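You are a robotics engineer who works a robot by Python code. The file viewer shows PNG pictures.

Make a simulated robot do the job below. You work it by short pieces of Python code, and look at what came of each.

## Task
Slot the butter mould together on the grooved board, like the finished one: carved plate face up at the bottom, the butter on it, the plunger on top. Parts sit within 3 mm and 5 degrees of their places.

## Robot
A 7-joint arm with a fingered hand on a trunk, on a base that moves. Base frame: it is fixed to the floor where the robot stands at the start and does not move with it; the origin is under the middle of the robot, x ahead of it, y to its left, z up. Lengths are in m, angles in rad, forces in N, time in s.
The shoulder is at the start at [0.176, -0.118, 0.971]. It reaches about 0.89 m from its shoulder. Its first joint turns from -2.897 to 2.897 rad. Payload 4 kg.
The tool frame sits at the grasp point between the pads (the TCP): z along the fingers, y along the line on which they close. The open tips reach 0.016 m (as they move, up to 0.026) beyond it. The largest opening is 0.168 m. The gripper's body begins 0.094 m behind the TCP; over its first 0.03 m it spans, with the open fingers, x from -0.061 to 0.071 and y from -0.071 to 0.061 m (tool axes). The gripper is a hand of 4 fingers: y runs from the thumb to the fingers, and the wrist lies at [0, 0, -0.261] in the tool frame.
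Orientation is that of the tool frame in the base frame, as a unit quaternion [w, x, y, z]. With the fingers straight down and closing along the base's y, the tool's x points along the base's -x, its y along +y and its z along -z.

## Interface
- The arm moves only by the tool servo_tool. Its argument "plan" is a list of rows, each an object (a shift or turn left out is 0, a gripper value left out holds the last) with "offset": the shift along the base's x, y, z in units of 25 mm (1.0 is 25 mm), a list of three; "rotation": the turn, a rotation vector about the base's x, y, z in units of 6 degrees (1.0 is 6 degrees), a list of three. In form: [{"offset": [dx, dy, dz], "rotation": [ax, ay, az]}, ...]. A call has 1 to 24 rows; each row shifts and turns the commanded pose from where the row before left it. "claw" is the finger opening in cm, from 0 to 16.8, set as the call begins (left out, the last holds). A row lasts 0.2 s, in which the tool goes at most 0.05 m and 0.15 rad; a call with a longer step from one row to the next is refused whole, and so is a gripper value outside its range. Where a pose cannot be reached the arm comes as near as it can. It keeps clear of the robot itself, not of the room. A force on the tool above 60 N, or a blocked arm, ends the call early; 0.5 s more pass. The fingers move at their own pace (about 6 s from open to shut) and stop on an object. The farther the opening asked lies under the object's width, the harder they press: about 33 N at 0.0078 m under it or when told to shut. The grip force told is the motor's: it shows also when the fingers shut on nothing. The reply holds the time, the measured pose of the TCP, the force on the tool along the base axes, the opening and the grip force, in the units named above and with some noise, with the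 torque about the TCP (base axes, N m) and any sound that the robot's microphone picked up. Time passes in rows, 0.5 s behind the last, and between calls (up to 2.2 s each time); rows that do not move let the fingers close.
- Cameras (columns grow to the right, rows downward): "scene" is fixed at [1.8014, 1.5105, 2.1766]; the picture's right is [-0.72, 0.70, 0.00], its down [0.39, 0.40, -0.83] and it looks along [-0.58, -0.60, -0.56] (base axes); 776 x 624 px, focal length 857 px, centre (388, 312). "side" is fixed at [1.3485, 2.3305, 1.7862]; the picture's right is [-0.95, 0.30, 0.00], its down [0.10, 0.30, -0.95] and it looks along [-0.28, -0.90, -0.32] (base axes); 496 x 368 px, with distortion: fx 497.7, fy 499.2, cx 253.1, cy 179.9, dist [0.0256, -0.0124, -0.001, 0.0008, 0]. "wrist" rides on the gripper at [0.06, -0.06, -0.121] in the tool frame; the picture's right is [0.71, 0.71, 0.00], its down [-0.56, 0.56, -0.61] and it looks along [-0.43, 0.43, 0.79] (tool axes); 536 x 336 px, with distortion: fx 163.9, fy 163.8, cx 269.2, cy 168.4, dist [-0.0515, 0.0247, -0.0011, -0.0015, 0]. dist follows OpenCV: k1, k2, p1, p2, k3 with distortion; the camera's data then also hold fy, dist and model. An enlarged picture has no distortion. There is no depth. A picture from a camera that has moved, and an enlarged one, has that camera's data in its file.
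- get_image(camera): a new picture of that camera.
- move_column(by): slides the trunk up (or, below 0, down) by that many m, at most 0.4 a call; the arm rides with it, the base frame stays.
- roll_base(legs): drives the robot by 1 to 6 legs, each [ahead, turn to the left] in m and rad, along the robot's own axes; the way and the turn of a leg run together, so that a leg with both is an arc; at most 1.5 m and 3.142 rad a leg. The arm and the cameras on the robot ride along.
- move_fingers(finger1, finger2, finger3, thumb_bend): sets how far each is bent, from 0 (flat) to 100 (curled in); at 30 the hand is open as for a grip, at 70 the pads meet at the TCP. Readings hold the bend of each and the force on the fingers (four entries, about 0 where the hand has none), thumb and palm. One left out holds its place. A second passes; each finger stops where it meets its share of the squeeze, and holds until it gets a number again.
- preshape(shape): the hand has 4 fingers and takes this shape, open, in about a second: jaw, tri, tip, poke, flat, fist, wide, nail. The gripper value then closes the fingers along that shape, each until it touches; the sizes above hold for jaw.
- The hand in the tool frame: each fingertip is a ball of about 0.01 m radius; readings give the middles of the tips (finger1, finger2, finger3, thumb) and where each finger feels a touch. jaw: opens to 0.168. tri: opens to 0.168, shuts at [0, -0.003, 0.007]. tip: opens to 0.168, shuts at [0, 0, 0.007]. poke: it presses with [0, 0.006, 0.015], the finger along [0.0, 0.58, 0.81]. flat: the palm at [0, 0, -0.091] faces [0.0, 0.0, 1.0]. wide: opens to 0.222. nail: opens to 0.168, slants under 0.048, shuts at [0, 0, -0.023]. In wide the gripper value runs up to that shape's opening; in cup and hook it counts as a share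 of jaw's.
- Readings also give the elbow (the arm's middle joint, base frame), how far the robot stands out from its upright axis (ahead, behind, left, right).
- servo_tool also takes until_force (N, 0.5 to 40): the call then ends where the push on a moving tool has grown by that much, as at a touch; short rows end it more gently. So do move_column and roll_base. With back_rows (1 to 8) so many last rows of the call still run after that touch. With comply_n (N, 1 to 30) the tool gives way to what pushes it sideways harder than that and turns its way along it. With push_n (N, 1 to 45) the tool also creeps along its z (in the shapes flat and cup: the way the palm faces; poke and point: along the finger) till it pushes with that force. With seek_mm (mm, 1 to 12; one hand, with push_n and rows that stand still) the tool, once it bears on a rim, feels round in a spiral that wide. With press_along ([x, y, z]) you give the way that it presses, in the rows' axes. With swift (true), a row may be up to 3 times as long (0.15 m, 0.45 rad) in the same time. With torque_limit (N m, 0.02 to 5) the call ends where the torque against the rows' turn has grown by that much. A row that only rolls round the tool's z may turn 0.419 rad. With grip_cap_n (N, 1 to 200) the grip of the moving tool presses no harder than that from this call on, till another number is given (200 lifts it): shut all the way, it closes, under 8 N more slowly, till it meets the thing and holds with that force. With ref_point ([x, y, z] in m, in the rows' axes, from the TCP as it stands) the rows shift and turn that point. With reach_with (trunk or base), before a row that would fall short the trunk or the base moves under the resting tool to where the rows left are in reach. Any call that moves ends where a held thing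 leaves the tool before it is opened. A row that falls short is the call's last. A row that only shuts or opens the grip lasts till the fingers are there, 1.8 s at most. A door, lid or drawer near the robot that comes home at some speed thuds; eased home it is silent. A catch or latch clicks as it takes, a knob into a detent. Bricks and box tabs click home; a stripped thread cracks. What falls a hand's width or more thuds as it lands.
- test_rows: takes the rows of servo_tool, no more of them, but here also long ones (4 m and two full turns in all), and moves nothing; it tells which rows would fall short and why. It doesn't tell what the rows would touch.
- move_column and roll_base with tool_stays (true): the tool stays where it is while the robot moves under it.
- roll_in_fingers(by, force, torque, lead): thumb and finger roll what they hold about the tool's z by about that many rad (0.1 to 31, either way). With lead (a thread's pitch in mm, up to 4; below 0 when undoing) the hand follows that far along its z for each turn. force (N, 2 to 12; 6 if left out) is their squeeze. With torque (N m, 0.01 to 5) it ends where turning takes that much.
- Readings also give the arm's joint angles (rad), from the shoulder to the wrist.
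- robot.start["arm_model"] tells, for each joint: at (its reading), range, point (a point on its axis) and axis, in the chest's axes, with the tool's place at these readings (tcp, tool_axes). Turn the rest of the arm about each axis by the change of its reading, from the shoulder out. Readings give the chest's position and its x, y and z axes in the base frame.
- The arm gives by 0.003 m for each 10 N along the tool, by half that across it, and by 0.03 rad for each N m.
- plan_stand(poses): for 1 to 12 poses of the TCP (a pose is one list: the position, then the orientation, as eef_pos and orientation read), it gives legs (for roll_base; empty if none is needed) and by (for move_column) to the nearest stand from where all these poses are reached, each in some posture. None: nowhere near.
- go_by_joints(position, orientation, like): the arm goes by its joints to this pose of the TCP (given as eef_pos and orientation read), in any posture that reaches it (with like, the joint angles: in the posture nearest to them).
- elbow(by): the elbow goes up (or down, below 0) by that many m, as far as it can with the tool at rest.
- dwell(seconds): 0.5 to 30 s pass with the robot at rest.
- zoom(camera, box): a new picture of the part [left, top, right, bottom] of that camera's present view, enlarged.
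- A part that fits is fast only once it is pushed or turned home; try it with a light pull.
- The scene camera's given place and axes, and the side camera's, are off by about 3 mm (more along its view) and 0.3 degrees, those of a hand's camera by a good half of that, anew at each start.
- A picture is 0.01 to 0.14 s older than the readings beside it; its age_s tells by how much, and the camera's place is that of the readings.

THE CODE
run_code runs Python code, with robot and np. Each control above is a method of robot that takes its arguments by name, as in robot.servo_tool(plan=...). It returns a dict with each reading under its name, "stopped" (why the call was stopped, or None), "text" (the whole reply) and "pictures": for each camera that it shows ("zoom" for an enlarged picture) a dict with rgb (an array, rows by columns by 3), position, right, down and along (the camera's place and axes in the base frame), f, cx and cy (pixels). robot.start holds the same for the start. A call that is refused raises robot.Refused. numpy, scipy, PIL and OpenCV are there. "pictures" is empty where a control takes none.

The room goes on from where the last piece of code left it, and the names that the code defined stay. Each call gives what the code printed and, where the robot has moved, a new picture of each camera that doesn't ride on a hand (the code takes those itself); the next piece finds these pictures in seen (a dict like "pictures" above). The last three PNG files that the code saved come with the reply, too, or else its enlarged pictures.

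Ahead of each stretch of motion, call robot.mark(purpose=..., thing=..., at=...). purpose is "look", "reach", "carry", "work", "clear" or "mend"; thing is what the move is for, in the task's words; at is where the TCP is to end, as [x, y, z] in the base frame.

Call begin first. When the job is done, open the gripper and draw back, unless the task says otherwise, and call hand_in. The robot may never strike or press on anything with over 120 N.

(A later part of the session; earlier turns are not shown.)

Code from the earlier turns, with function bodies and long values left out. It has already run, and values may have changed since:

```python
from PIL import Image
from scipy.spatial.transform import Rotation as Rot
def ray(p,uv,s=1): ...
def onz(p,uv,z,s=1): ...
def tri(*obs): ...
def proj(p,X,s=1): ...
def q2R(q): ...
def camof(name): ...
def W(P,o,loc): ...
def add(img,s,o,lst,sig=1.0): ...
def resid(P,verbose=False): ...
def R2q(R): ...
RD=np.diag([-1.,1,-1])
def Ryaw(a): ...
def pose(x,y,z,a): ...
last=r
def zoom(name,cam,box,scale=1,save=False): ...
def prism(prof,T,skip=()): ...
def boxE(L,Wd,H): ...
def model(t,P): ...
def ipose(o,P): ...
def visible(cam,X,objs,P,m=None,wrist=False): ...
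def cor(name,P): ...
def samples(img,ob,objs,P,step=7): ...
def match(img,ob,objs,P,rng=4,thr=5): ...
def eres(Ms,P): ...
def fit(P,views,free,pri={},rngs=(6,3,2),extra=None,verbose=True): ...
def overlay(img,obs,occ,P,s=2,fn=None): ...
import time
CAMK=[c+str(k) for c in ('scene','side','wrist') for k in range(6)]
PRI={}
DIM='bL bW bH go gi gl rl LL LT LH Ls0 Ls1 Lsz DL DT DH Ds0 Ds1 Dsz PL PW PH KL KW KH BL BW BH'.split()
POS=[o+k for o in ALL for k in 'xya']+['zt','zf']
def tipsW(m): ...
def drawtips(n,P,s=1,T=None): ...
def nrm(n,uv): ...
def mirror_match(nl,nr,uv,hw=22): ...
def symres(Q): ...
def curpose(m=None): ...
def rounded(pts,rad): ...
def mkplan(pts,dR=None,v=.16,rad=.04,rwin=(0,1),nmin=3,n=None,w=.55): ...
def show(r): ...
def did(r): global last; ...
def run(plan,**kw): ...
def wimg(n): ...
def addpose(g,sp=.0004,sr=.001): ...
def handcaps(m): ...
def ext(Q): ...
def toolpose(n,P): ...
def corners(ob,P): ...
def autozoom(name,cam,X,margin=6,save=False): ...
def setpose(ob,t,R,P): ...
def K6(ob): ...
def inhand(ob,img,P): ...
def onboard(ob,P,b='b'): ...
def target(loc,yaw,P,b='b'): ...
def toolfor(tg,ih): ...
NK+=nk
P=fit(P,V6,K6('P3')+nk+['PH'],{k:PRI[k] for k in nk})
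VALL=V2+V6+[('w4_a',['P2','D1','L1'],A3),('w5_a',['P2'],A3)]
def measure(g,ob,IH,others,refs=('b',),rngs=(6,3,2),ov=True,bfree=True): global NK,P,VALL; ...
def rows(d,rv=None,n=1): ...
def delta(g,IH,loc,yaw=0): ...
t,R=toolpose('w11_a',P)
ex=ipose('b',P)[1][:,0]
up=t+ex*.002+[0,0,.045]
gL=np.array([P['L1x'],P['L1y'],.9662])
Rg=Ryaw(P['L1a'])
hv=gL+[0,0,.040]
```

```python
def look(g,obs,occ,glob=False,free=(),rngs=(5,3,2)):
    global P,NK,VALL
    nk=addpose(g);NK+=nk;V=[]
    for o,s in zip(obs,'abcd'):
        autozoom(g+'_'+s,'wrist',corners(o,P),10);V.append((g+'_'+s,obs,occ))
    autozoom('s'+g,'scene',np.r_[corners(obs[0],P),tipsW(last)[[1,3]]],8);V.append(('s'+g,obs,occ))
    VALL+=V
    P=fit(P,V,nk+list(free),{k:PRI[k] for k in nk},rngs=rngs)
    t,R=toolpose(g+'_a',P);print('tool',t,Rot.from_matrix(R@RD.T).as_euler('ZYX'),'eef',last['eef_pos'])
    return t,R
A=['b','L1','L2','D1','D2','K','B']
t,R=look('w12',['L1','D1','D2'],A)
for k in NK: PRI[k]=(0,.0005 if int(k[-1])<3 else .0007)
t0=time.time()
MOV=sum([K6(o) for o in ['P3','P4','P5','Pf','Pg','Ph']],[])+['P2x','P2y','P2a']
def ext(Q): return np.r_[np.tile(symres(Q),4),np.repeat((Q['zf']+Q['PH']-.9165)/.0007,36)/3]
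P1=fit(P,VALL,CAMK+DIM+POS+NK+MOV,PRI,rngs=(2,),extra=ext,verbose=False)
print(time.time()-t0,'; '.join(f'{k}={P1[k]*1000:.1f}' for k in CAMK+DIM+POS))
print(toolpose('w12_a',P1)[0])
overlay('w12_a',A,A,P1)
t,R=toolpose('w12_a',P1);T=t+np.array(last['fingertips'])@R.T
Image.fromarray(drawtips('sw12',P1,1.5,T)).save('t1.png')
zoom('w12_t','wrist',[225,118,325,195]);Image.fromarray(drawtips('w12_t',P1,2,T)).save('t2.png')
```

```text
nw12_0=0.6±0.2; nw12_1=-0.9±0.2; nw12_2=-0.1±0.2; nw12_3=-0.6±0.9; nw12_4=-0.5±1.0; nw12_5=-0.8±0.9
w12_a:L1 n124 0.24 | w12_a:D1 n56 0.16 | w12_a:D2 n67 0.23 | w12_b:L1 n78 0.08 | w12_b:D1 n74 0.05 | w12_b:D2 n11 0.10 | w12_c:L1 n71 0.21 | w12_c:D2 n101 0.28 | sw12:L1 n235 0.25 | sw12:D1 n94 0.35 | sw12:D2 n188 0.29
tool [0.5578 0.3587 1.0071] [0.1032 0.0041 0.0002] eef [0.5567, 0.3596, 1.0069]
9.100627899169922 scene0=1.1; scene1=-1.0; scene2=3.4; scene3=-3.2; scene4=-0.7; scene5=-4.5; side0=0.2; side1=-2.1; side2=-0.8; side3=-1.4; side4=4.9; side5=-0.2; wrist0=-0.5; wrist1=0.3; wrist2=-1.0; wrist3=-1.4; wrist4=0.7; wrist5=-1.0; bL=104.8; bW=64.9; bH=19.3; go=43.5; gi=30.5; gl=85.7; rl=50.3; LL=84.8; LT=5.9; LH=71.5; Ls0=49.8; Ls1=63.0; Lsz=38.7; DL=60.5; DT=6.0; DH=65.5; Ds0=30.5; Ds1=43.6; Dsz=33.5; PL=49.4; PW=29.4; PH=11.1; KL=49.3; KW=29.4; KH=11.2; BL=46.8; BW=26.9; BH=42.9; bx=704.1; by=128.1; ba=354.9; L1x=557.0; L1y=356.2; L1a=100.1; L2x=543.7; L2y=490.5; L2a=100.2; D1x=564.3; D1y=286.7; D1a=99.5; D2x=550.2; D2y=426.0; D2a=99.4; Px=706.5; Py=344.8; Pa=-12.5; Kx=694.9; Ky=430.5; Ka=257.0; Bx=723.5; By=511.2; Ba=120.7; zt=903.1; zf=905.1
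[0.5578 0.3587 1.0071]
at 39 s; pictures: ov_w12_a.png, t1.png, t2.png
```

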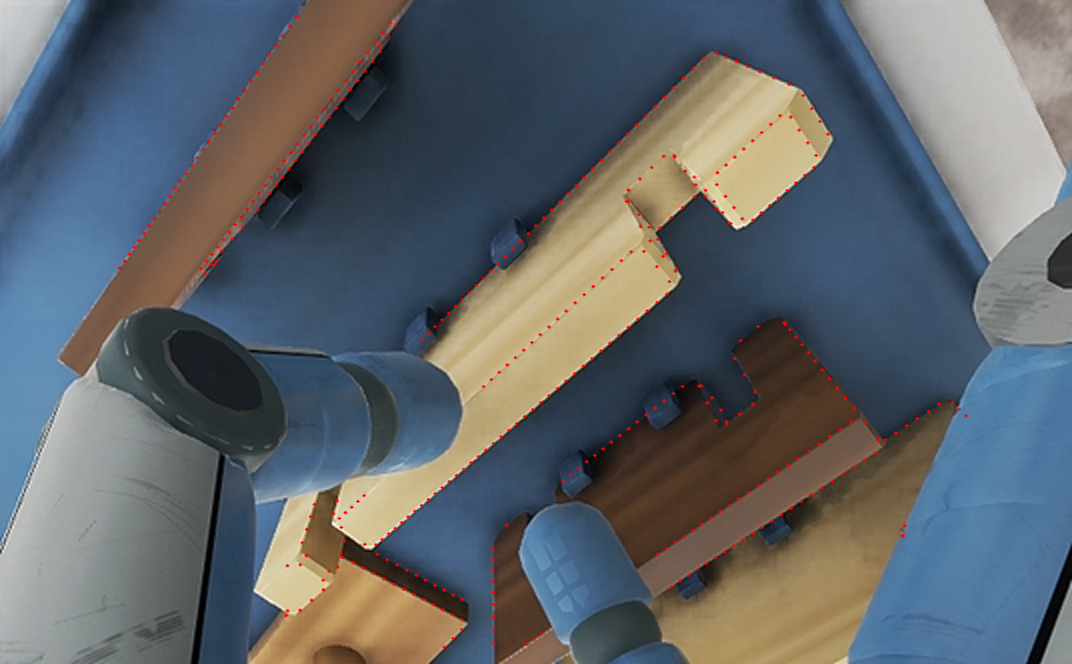

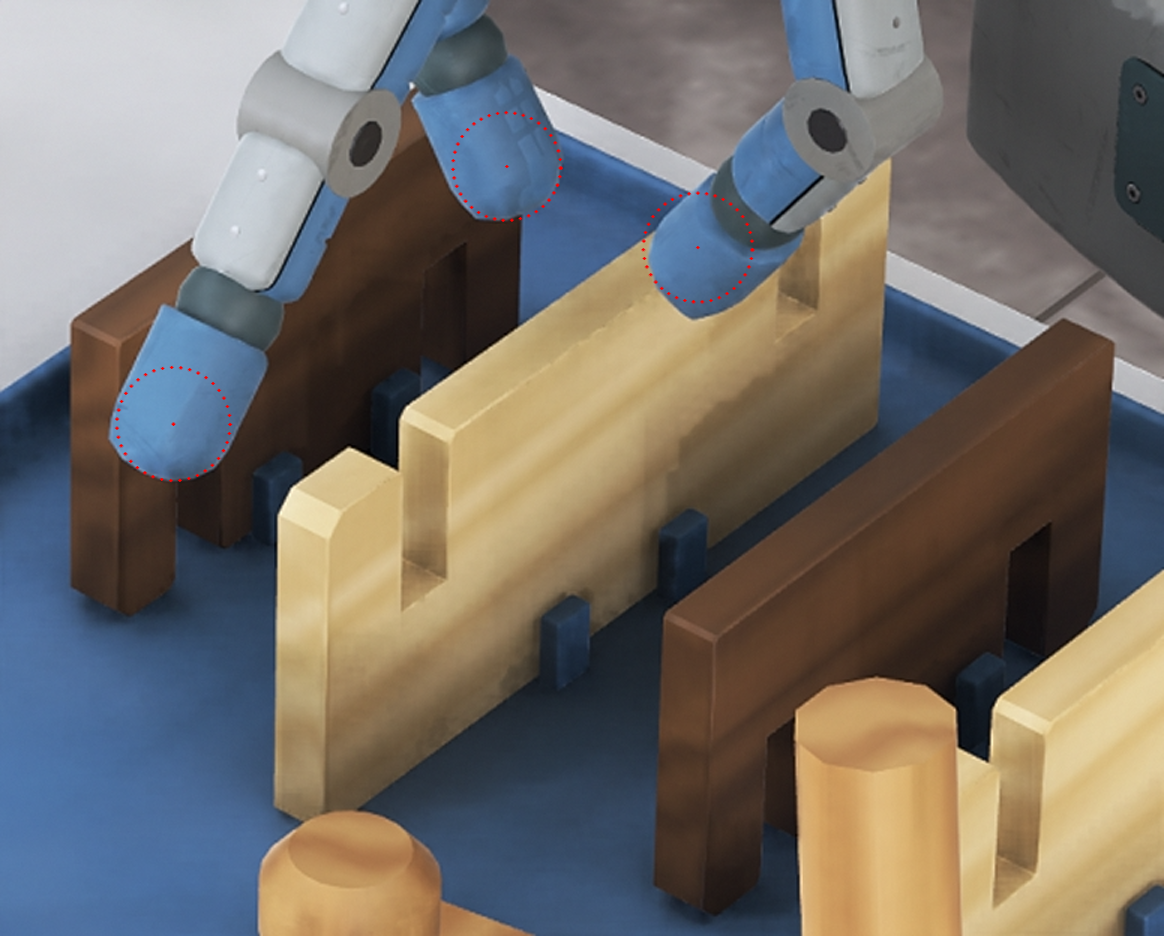

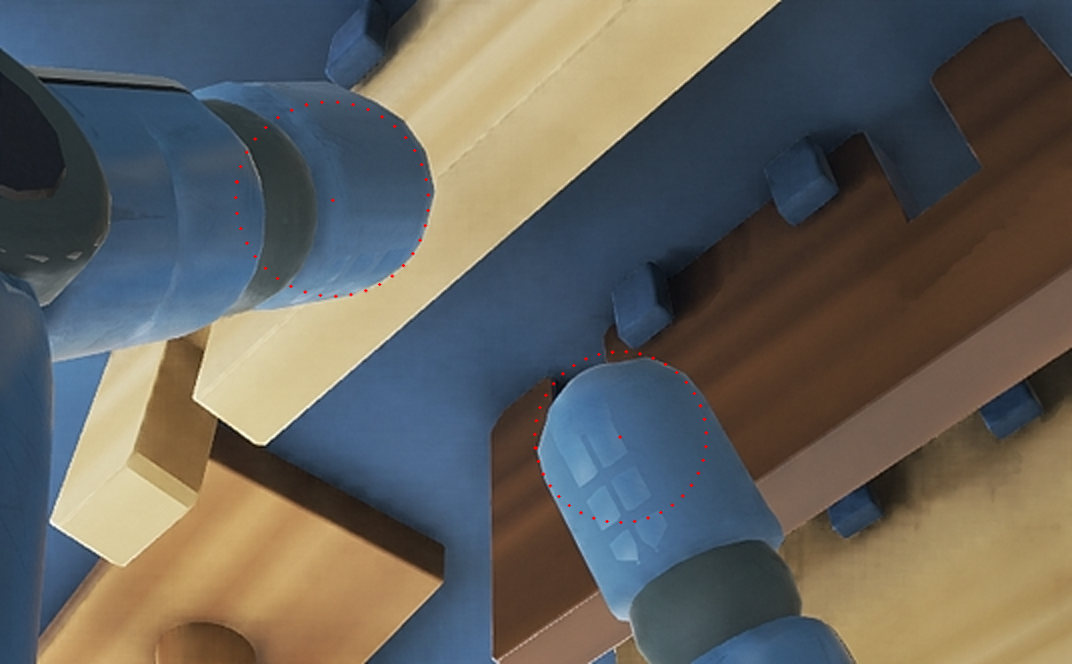

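```python
P=P1
t,R=toolpose('w12_a',P)
gL=np.array([P['L1x'],P['L1y'],.9655]);Rg=Ryaw(P['L1a'])
run(mkplan([t,[gL[0],gL[1],t[2]-.015],gL],Rg@R.T,v=.08,rad=.01,rwin=(0,.6)))
t,R=look('w13',['L1','D1'],A)
off=R.T@(ipose('L1',P)[0]-t);print('wall in tool',off)
overlay('w13_a',A,A,P)
if abs(off[1])<.0012:
    run(rows([0,0,0]),claw=0)
    wimg('w14')
```

```text
{'time_s': 40.6, 'stopped': None, 'eef_pos': [0.5562, 0.3558, 0.964], 'orientation': [0.0, -0.047, 0.999, -0.004], 'force': [0.2, 0.7, 0.9], 'torque': [-0.02, -0.03, 0.01], 'grip_width': 0.026, 'grasp_force': 0.2, 'bend': [4.0, 64.0, 4.0, 64.0], 'finger forces': [0.0, 0.0, 0.0, 0.0, 0.0, 0.1], 'fingertips': [[0.1244, 0.0002, -0.013], [0.0002, 0.0218, 0.0063], [-0.1245, 0.0004, -0.0132], [-0.0007, -0.0222, 0.0074]], 'joint angles': [0.843, -1.377, -0.026, 2.032, 0.014, 1.14, -1.079]}
{"joints allow a turn about the tool's z of": [4.014, -1.92]}
nw13_0=-0.6±0.2; nw13_1=0.0±0.2; nw13_2=-0.3±0.2; nw13_3=-0.4±0.9; nw13_4=0.3±1.0; nw13_5=-0.3±0.9
w13_a:L1 n152 0.25 | w13_a:D1 n47 0.38 | w13_b:L1 n88 0.22 | w13_b:D1 n75 0.30 | sw13:L1 n226 0.25 | sw13:D1 n94 0.25
tool [0.556  0.3553 0.9652] [ 0.0953  0.0004 -0.0051] eef [0.5562, 0.3558, 0.964]
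wall in tool [-0.0011  0.0012  0.06  ]
{'time_s': 42.1, 'stopped': None, 'eef_pos': [0.5567, 0.3559, 0.9637], 'orientation': [0.0, -0.048, 0.999, -0.004], 'force': [0.0, -0.1, 0.8], 'torque': [0.01, -0.03, 0.01], 'grip_width': 0.0089, 'grasp_force': 15.4, 'bend': [14.0, 69.0, 14.0, 68.0], 'finger forces': [0.0, 15.6, 0.0, 0.0, 15.6, 0.0], 'fingertips': [[0.1127, 0.0, -0.004], [-0.0006, 0.0127, 0.0055], [-0.1127, -0.0002, -0.0034], [0.0002, -0.0124, 0.0063]], 'joint angles': [0.843, -1.377, -0.026, 2.032, 0.014, 1.138, -1.079]}
{'mean force': [-0.14, 0.07, 0.15], 'touch': [None, [-0.0004, 0.0051, 0.0061], None, [-0.0005, -0.0055, 0.0058]], "joints allow a turn about the tool's z of": [4.014, -1.92]}
cam in tool [ 0.0601 -0.0613 -0.1229] [-0.4347  0.4367  0.7876] [ 0.7068  0.7073 -0.0021]
at 42 s; pictures: scene, side, ov_w13_a.png, w14.png
```

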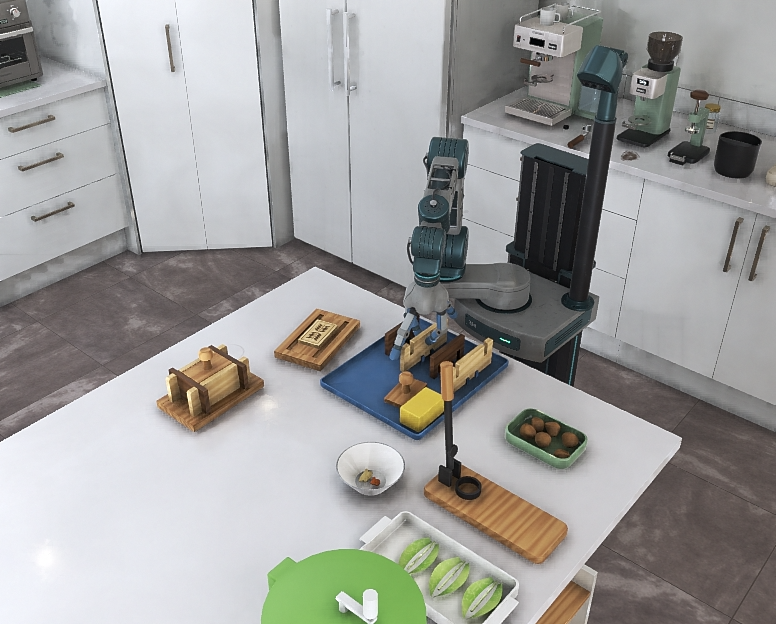

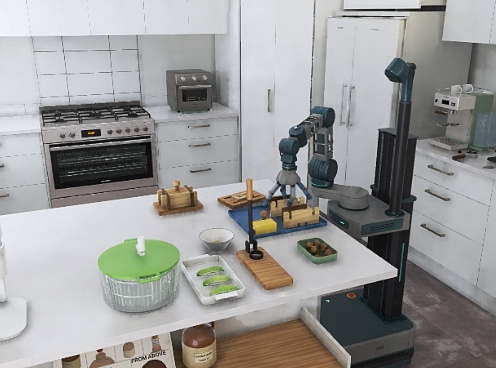

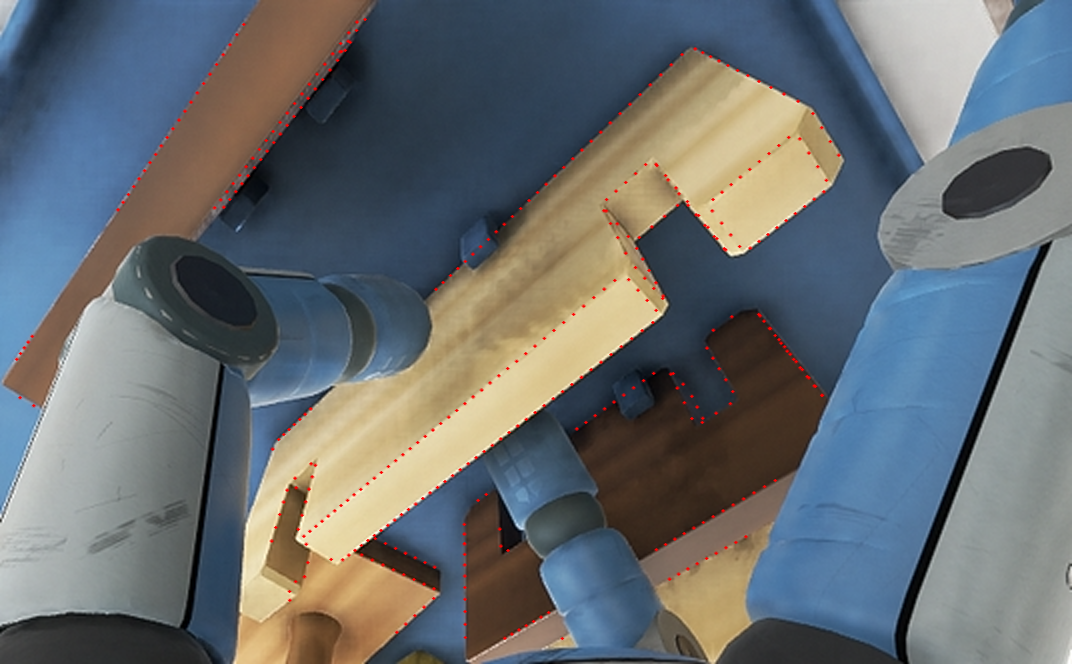

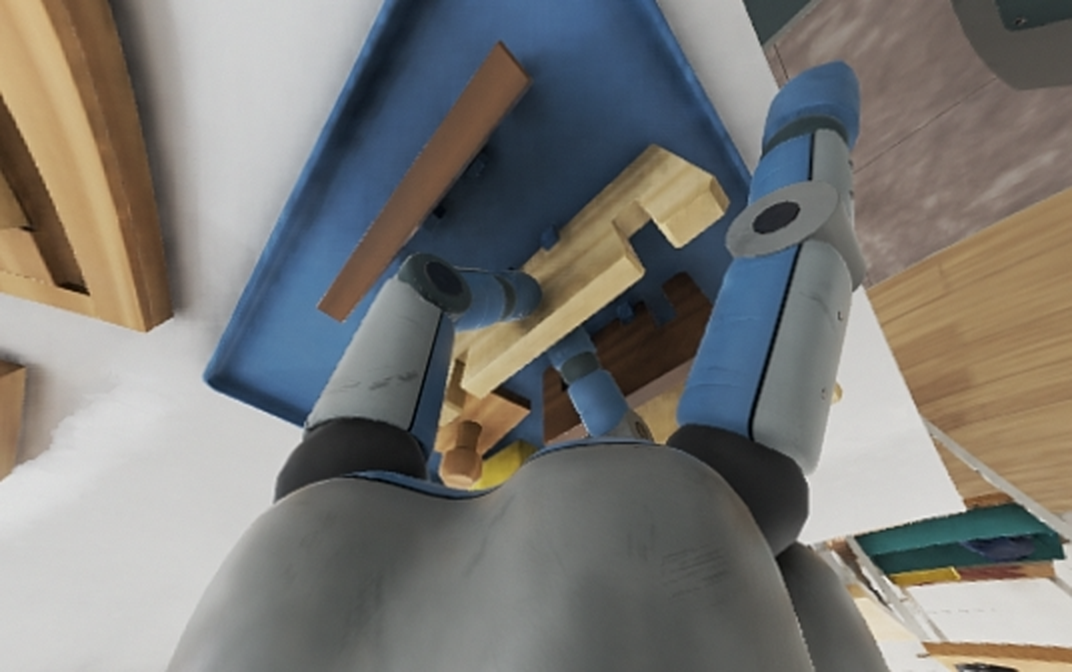

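```python
def grasped(g,ob,src,occ,refs):
    global P
    to,Ro=ipose(src,P);setpose(ob,to,Ro,P)
    look(g,[ob]+refs,[ob]+occ,free=K6(ob),rngs=(7,3,2))
    ih=inhand(ob,g+'_a',P);print('in hand',ih[0],Rot.from_matrix(RD@ih[1]).as_euler('ZYX'));return ih
IH=grasped('w14','La','L1',['D1','D2'],['D1','D2'])
t,R=toolpose('w14_a',P)
tg,Rg=toolfor(target([0,-.037,.013],0,P),IH)
robot.mark(purpose='carry',thing='first long wall',at=(tg-[0,0,.019]).tolist())
zc=t[2]+.098
run(mkplan([t,[t[0],t[1],zc],[tg[0],tg[1],zc],tg],Rg@R.T,v=.17,rad=[.035,.05],rwin=(.22,.88)))
IH=measure('w15','Lb',IH,['b','Ph'],rngs=(9,4,2));print(IH[0])
```

```text
nw14_0=-0.2±0.2; nw14_1=0.1±0.2; nw14_2=-0.4±0.2; nw14_3=-0.6±0.9; nw14_4=-0.1±0.9; nw14_5=-0.3±0.9; Lax=557.3±0.2; Lay=355.4±0.1; Laz=905.9±0.1; Laa=98.6±1.2; Lap=-0.4±1.9; Lar=-22.2±1.8
w14_a:La n150 0.25 | w14_a:D1 n71 0.29 | w14_a:D2 n53 0.19 | w14_b:La n85 0.24 | w14_b:D1 n101 0.28 | w14_b:D2 n15 0.14 | w14_c:La n93 0.25 | w14_c:D2 n80 0.47 | sw14:La n229 0.21 | sw14:D1 n110 0.25 | sw14:D2 n187 0.24
tool [0.5569 0.3554 0.9647] [ 0.0954 -0.0004 -0.005 ] eef [0.5567, 0.3559, 0.9637]
in hand [-0.0004  0.0003  0.0588] [ 0.0033 -0.     -0.0172]
{'time_s': 46.4, 'stopped': None, 'eef_pos': [0.7164, 0.0923, 0.9948], 'orientation': [-0.003, -0.174, 0.985, 0.009], 'force': [0.3, -0.4, -1.9], 'torque': [-0.05, 0.02, -0.02], 'grip_width': 0.0088, 'grasp_force': 16.1, 'bend': [24.0, 69.0, 25.0, 68.0], 'finger forces': [2.2, 15.3, 1.6, 0.0, 15.2, 0.0], 'fingertips': [[0.1013, 0.0001, 0.0035], [-0.0006, 0.0127, 0.0055], [-0.1007, 0.0004, 0.0036], [0.0002, -0.0124, 0.0063]], 'joint angles': [1.107, -0.738, 0.719, 0.873, -1.038, 1.553, -1.185]}
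{'touch': [[0.0856, 0.0004, -0.0128], [0.0004, 0.0054, 0.0065], [-0.0849, 0.0004, -0.0114], [-0.0002, -0.0067, 0.0068]], "joints allow a turn about the tool's z of": [5.236, -2.094]}
Lbx=716.5±0.2; Lby=92.2±0.2; Lbz=935.4±0.1; Lba=353.6±1.5; Lbp=13.9±2.4; Lbr=2.3±2.3; nw15_0=-0.6±0.3; nw15_1=0.0±0.3; nw15_2=-0.5±0.3; nw15_3=-0.4±1.2; nw15_4=0.3±1.3; nw15_5=0.5±1.3; bx=704.1±0.1; by=128.1±0.1; ba=355.0±1.0
w15_a:Lb n133 0.17 | w15_a:b n141 0.13 | w15_b:Lb n124 0.17 | w15_b:b n150 0.14 | sw15:Lb n155 0.19 | sw15:b n381 0.12 | dw15:Lb n120 0.23 | dw15:b n221 0.23
Lb on board (mm, from its top): [ -0.85 -37.97  12.89] yaw,pitch,roll (mrad): [-1.4 13.9  2.3]
tool [0.7172 0.091  0.9942] [0.3498 0.0007 0.0205]
[0.0001 0.0001 0.0588]
at 46 s; pictures: scene, side, ov_w15_a.png, ov_sw15.png
```

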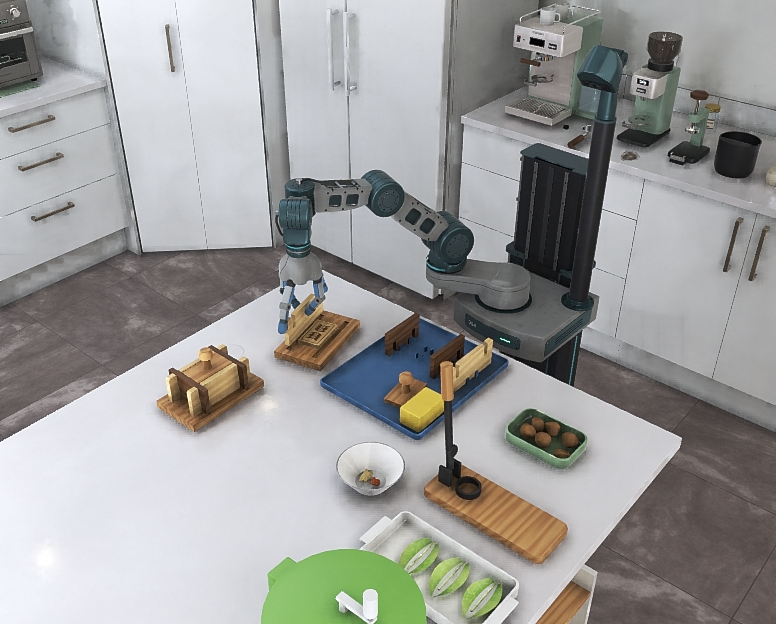

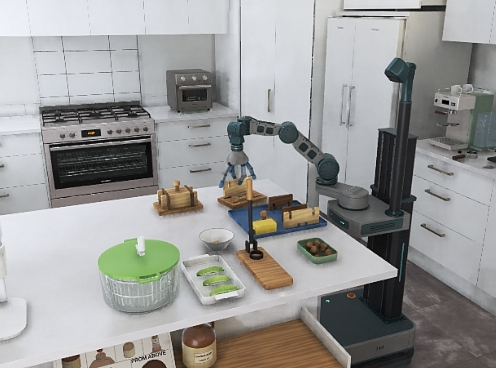

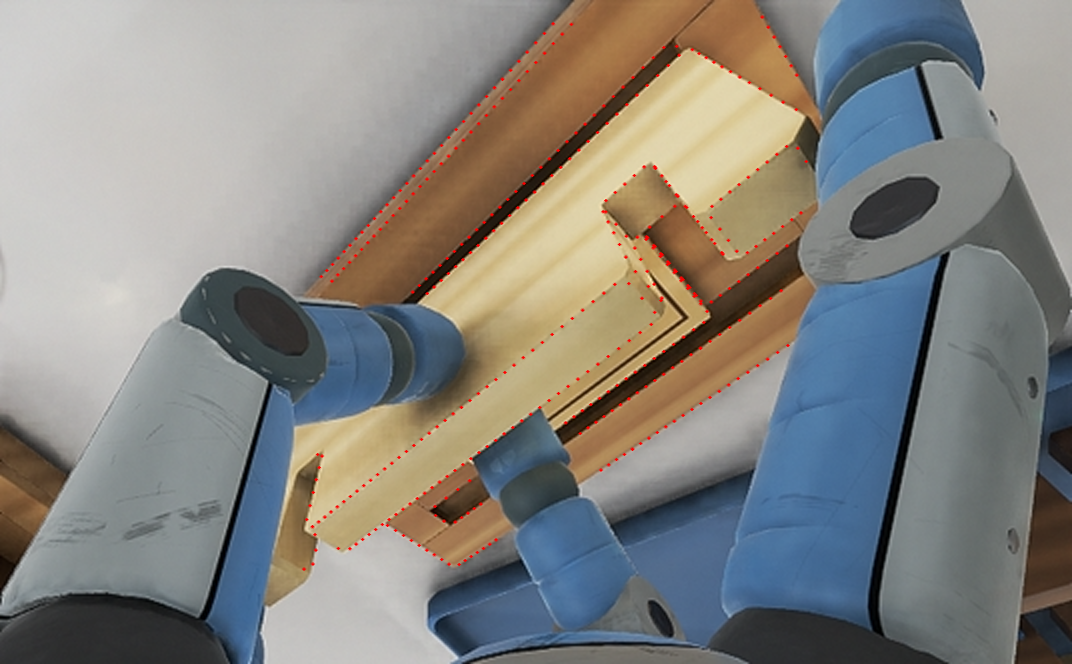

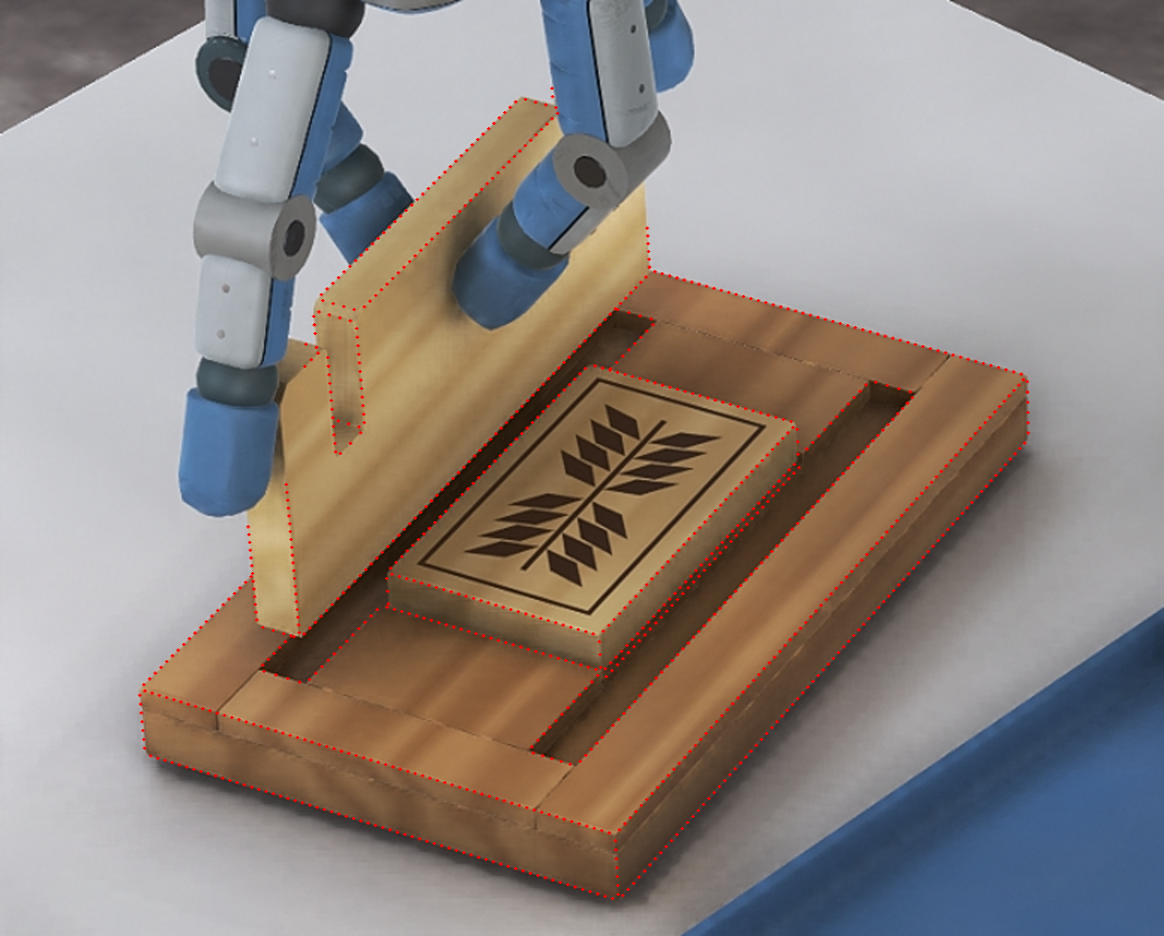

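```python
print(last['shape'])
d,rv=delta('w15',IH,[0,-.037,.0022]);print(d,rv)
run(rows([d[0],d[1],-.004],rv,1)+rows([0,0,d[2]+.004],None,2))
IH=measure('w16','Lc',IH,['b','Ph'],rngs=(5,3,2));print(IH[0])
```

```text
tip
[-0.0004  0.0011 -0.0107] [ 0.0027 -0.0138  0.0015]
{'time_s': 47.4, 'stopped': None, 'eef_pos': [0.7154, 0.0937, 0.9825], 'orientation': [0.004, -0.178, 0.984, 0.009], 'force': [-0.4, 0.5, -0.6], 'torque': [-0.04, -0.02, -0.01], 'grip_width': 0.0088, 'grasp_force': 16.0, 'bend': [24.0, 69.0, 25.0, 68.0], 'finger forces': [2.1, 15.1, 1.4, 0.0, 14.8, 0.0], 'fingertips': [[0.1013, 0.0001, 0.0035], [-0.0006, 0.0127, 0.0055], [-0.1007, 0.0004, 0.0036], [0.0002, -0.0124, 0.0063]], 'joint angles': [1.196, -0.845, 0.787, 0.796, -1.087, 1.548, -1.127]}
{'touch': [[0.085, -0.0005, -0.0127], [-0.0003, 0.0055, 0.0061], [-0.0851, -0.0001, -0.011], [-0.0007, -0.006, 0.0054]], "joints allow a turn about the tool's z of": [5.061, -2.094]}
Lcx=716.7±0.2; Lcy=93.1±0.2; Lcz=924.4±0.2; Lca=360.6±1.7; Lcp=2.2±2.4; Lcr=-1.3±2.6; nw16_0=-0.1±0.3; nw16_1=-0.7±0.3; nw16_2=-0.9±0.4; nw16_3=-0.7±1.4; nw16_4=-0.1±1.3; nw16_5=0.4±1.3; bx=704.1±0.1; by=128.2±0.1; ba=354.8±0.9
w16_a:Lc n126 0.24 | w16_a:b n141 0.25 | w16_b:Lc n115 0.23 | w16_b:b n146 0.22 | sw16:Lc n134 0.22 | sw16:b n397 0.14 | dw16:Lc n98 0.23 | dw16:b n211 0.22
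Lc on board (mm, from its top): [ -0.41 -37.25   1.97] yaw,pitch,roll (mrad): [ 5.8  2.2 -1.3]
tool [0.7166 0.0919 0.9834] [ 0.3574 -0.0109  0.0149]
[0.0002 0.0003 0.0589]
at 47 s; pictures: scene, side, ov_w16_a.png, ov_sw16.png
```

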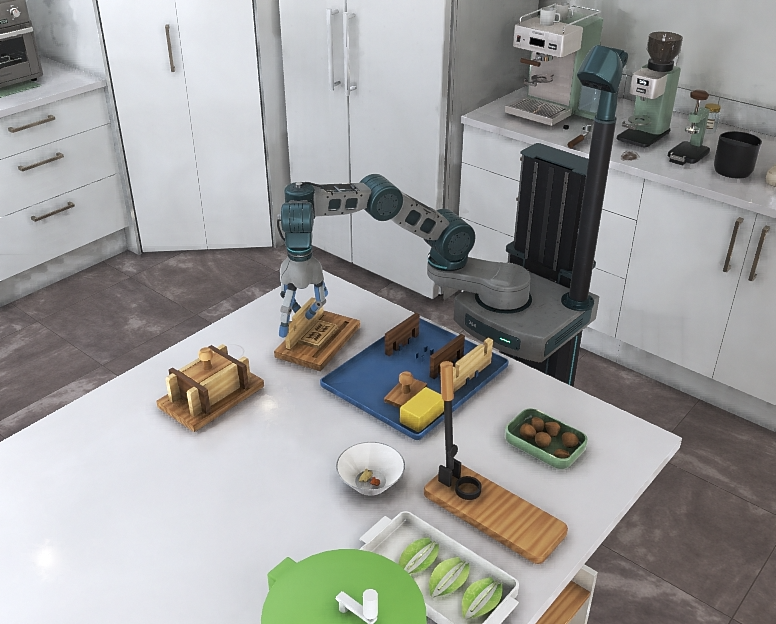

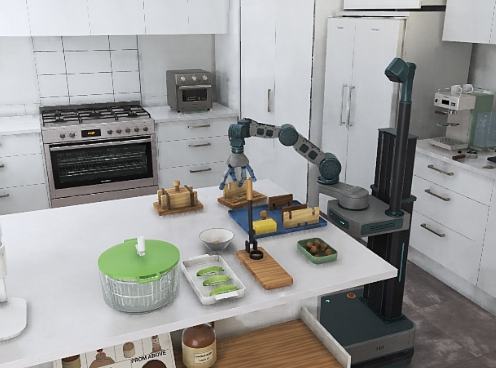

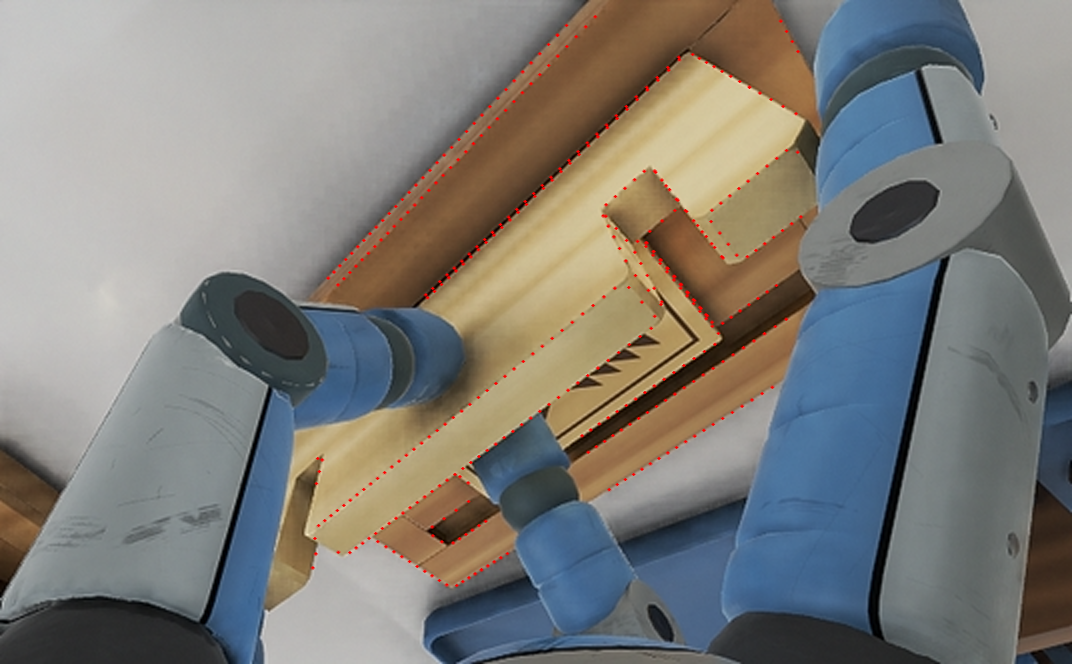

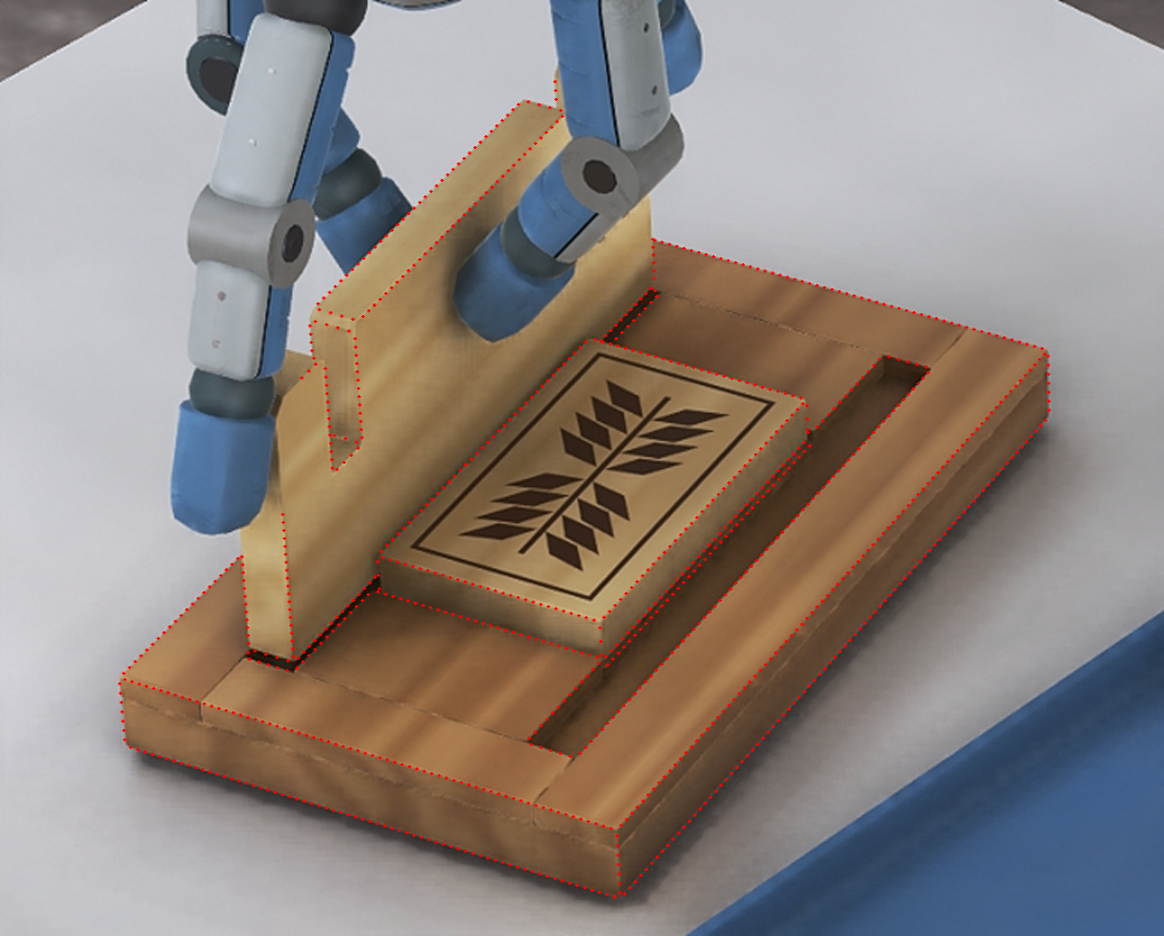

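```python
d,rv=delta('w16',IH,[0,-.037,.001]);rv[:2]=0;print(d,rv)
run(rows(d,rv*.9,1)+rows([0,0,-.0085],None,5),until_force=4)
IH=measure('w17','Ld',IH,['b','Ph'],rngs=(5,3,2));print(IH[0])
```

```text
[ 0.0002  0.0003 -0.001 ] [ 0.      0.     -0.0058]
{'time_s': 48.8, 'stopped': "stopped in row 5: the force on the tool changed by as much as was asked; the commanded pose now lies on the row's line, as far along as the tool got", 'eef_pos': [0.7166, 0.0946, 0.9801], 'orientation': [0.005, -0.174, 0.985, 0.008], 'force': [0.0, -0.1, -1.2], 'torque': [0.0, -0.02, 0.03], 'grip_width': 0.0089, 'grasp_force': 16.0, 'bend': [25.0, 69.0, 25.0, 68.0], 'finger forces': [1.5, 14.8, 2.2, 0.0, 15.0, 0.1], 'fingertips': [[0.0992, 0.0004, 0.0034], [-0.0006, 0.0127, 0.0055], [-0.1007, 0.0004, 0.0036], [0.0002, -0.0124, 0.0063]], 'joint angles': [1.204, -0.859, 0.799, 0.782, -1.089, 1.548, -1.114]}
{'touch': [[0.0855, 0.0004, -0.0115], [-0.0004, 0.0057, 0.0068], [-0.0848, 0.0, -0.0123], [0.0007, -0.0053, 0.0061]], "joints allow a turn about the tool's z of": [5.061, -2.094], 'stopped in row 5': "the force on the tool changed by as much as was asked; the commanded pose now lies on the row's line, as far along as the tool got"}
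Ldx=718.4±0.2; Ldy=94.4±0.2; Ldz=921.6±0.2; Lda=353.8±1.9; Ldp=-16.2±2.9; Ldr=1.8±3.0; nw17_0=0.0±0.3; nw17_1=-0.1±0.3; nw17_2=0.4±0.3; nw17_3=0.5±1.3; nw17_4=-0.4±1.3; nw17_5=0.4±1.3; bx=704.2±0.1; by=128.1±0.1; ba=355.0±1.0
w17_a:Ld n125 0.23 | w17_a:b n140 0.25 | w17_b:Ld n114 0.25 | w17_b:b n146 0.25 | sw17:Ld n125 0.25 | sw17:b n385 0.12 | dw17:Ld n96 0.23 | dw17:b n209 0.15
Ld on board (mm, from its top): [  1.68 -36.53  -0.89] yaw,pitch,roll (mrad): [ -1.3 -16.2   1.8]
tool [0.7175 0.0929 0.9804] [ 0.3492 -0.0127  0.0167]
[-0.0006  0.0001  0.0589]
at 49 s; pictures: scene, side, ov_w17_a.png, ov_sw17.png
```

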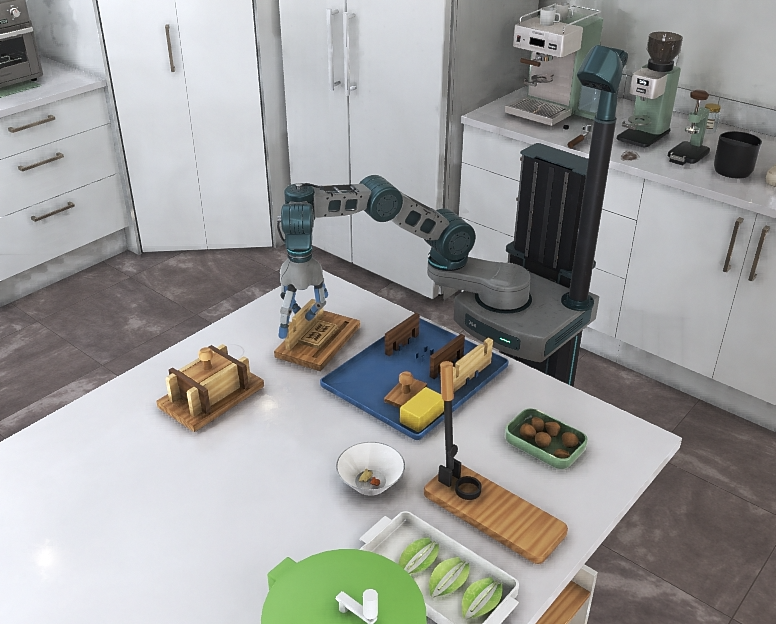

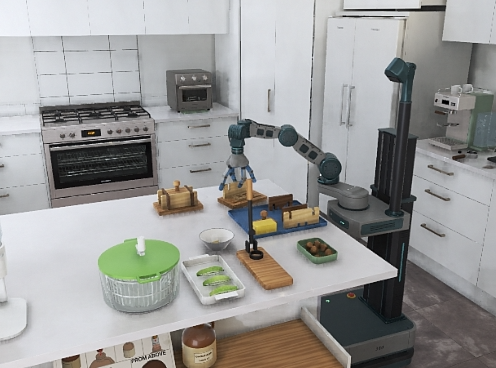

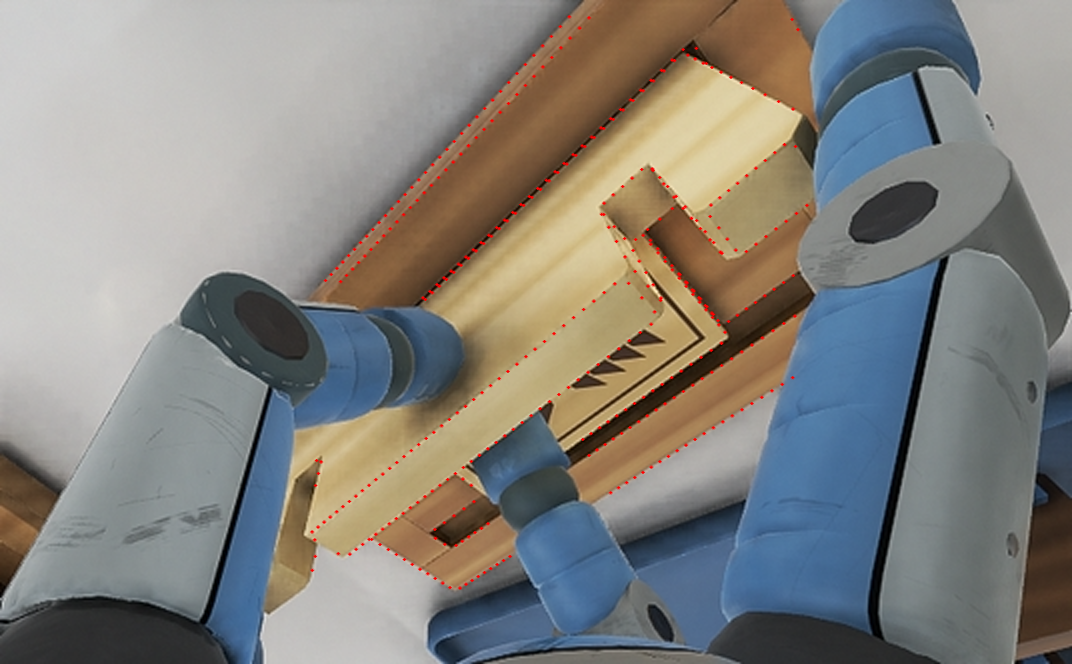

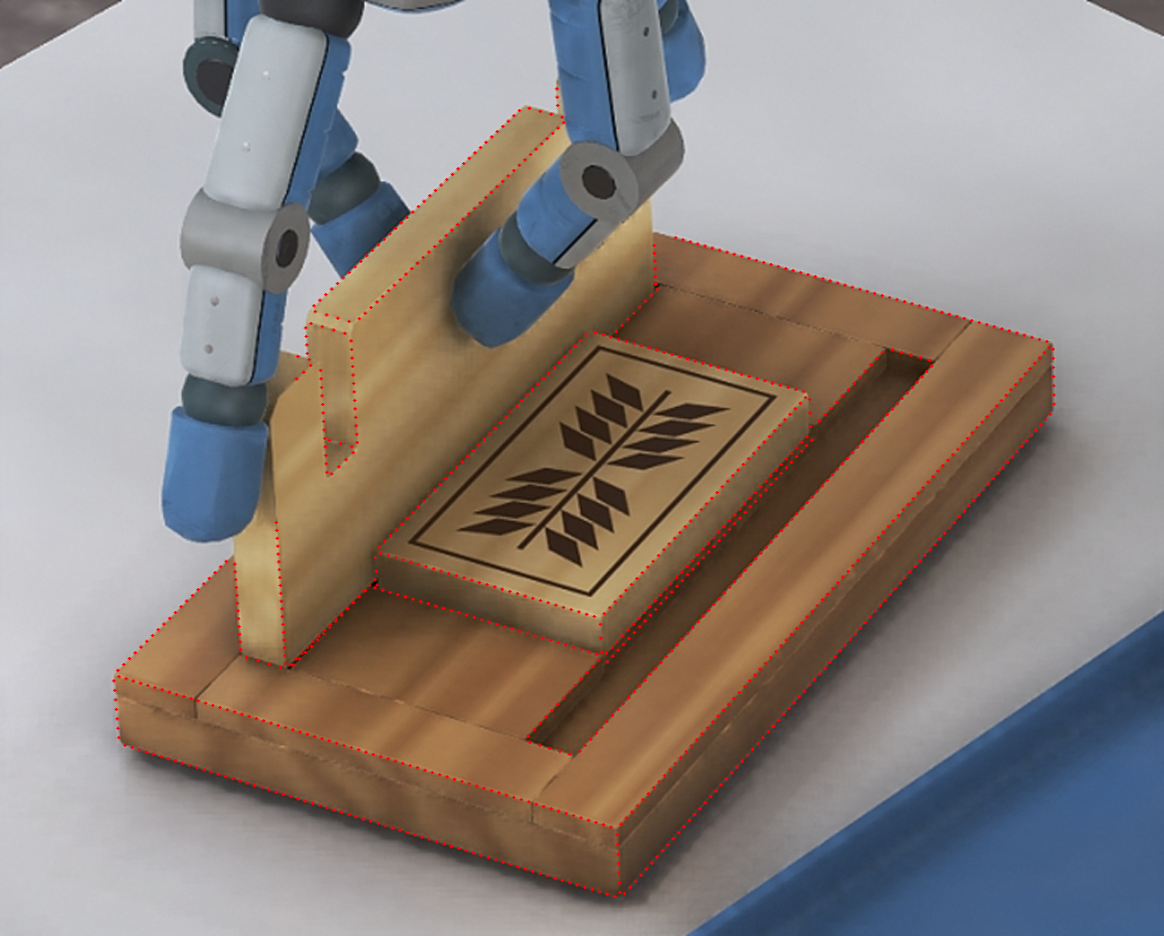

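```python
Rb=ipose('b',P)[1]
d,rv=delta('w17',IH,[0,-.037,-.003]);print(d,rv)
d1=Rb@np.array([-.0017,-.0003,0]);rv=Rb[:,1]*(rv@Rb[:,1])
run(rows(d1)+rows(d-d1,rv,2)+rows([0,0,-.0045],None,3),until_force=4)
IH=measure('w18','Le',IH,['b','Ph'],rngs=(5,3,2));print(IH[0])
```

```text
[-0.0006 -0.0006 -0.0021] [-0.0072  0.0145  0.0013]
{'time_s': 50.8, 'stopped': "stopped in row 6: the force on the tool changed by as much as was asked; the commanded pose now lies on the row's line, as far along as the tool got", 'eef_pos': [0.7155, 0.0934, 0.9758], 'orientation': [-0.003, -0.174, 0.985, 0.009], 'force': [0.9, -0.6, 0.9], 'torque': [-0.05, 0.02, 0.02], 'grip_width': 0.009, 'grasp_force': 15.9, 'bend': [25.0, 69.0, 25.0, 68.0], 'finger forces': [1.9, 15.0, 2.1, 0.0, 15.6, 0.0], 'fingertips': [[0.0992, 0.0004, 0.0034], [-0.0006, 0.0127, 0.0055], [-0.1007, 0.0004, 0.0036], [0.0002, -0.0124, 0.0063]], 'joint angles': [1.203, -0.857, 0.812, 0.78, -1.089, 1.555, -1.112]}
{'touch': [[0.085, -0.0007, -0.0107], [0.0005, 0.0066, 0.0061], [-0.085, -0.0003, -0.0122], [-0.0002, -0.0065, 0.0058]], "joints allow a turn about the tool's z of": [5.061, -2.094], 'stopped in row 6': "the force on the tool changed by as much as was asked; the commanded pose now lies on the row's line, as far along as the tool got"}
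Lex=716.4±0.3; Ley=93.6±0.4; Lez=916.9±0.2; Lea=354.5±2.2; Lep=-0.1±3.2; Ler=-0.6±5.3; nw18_0=0.0±0.3; nw18_1=0.2±0.3; nw18_2=-0.7±0.3; nw18_3=-0.1±1.3; nw18_4=-0.1±1.3; nw18_5=-0.1±1.3; bx=704.1±0.1; by=128.2±0.1; ba=354.8±0.9
w18_a:Le n113 0.25 | w18_a:b n117 0.18 | w18_b:Le n99 0.24 | w18_b:b n123 0.07 | sw18:Le n106 0.23 | sw18:b n391 0.16 | dw18:Le n90 0.27 | dw18:b n208 0.13
Le on board (mm, from its top): [ -0.49 -36.7   -5.53] yaw,pitch,roll (mrad): [-0.4 -0.1 -0.6]
tool [0.7162 0.0926 0.9757] [0.3504 0.0014 0.0193]
[-0.0006 -0.0002  0.0588]
at 51 s; pictures: scene, side, ov_w18_a.png, ov_sw18.png
```

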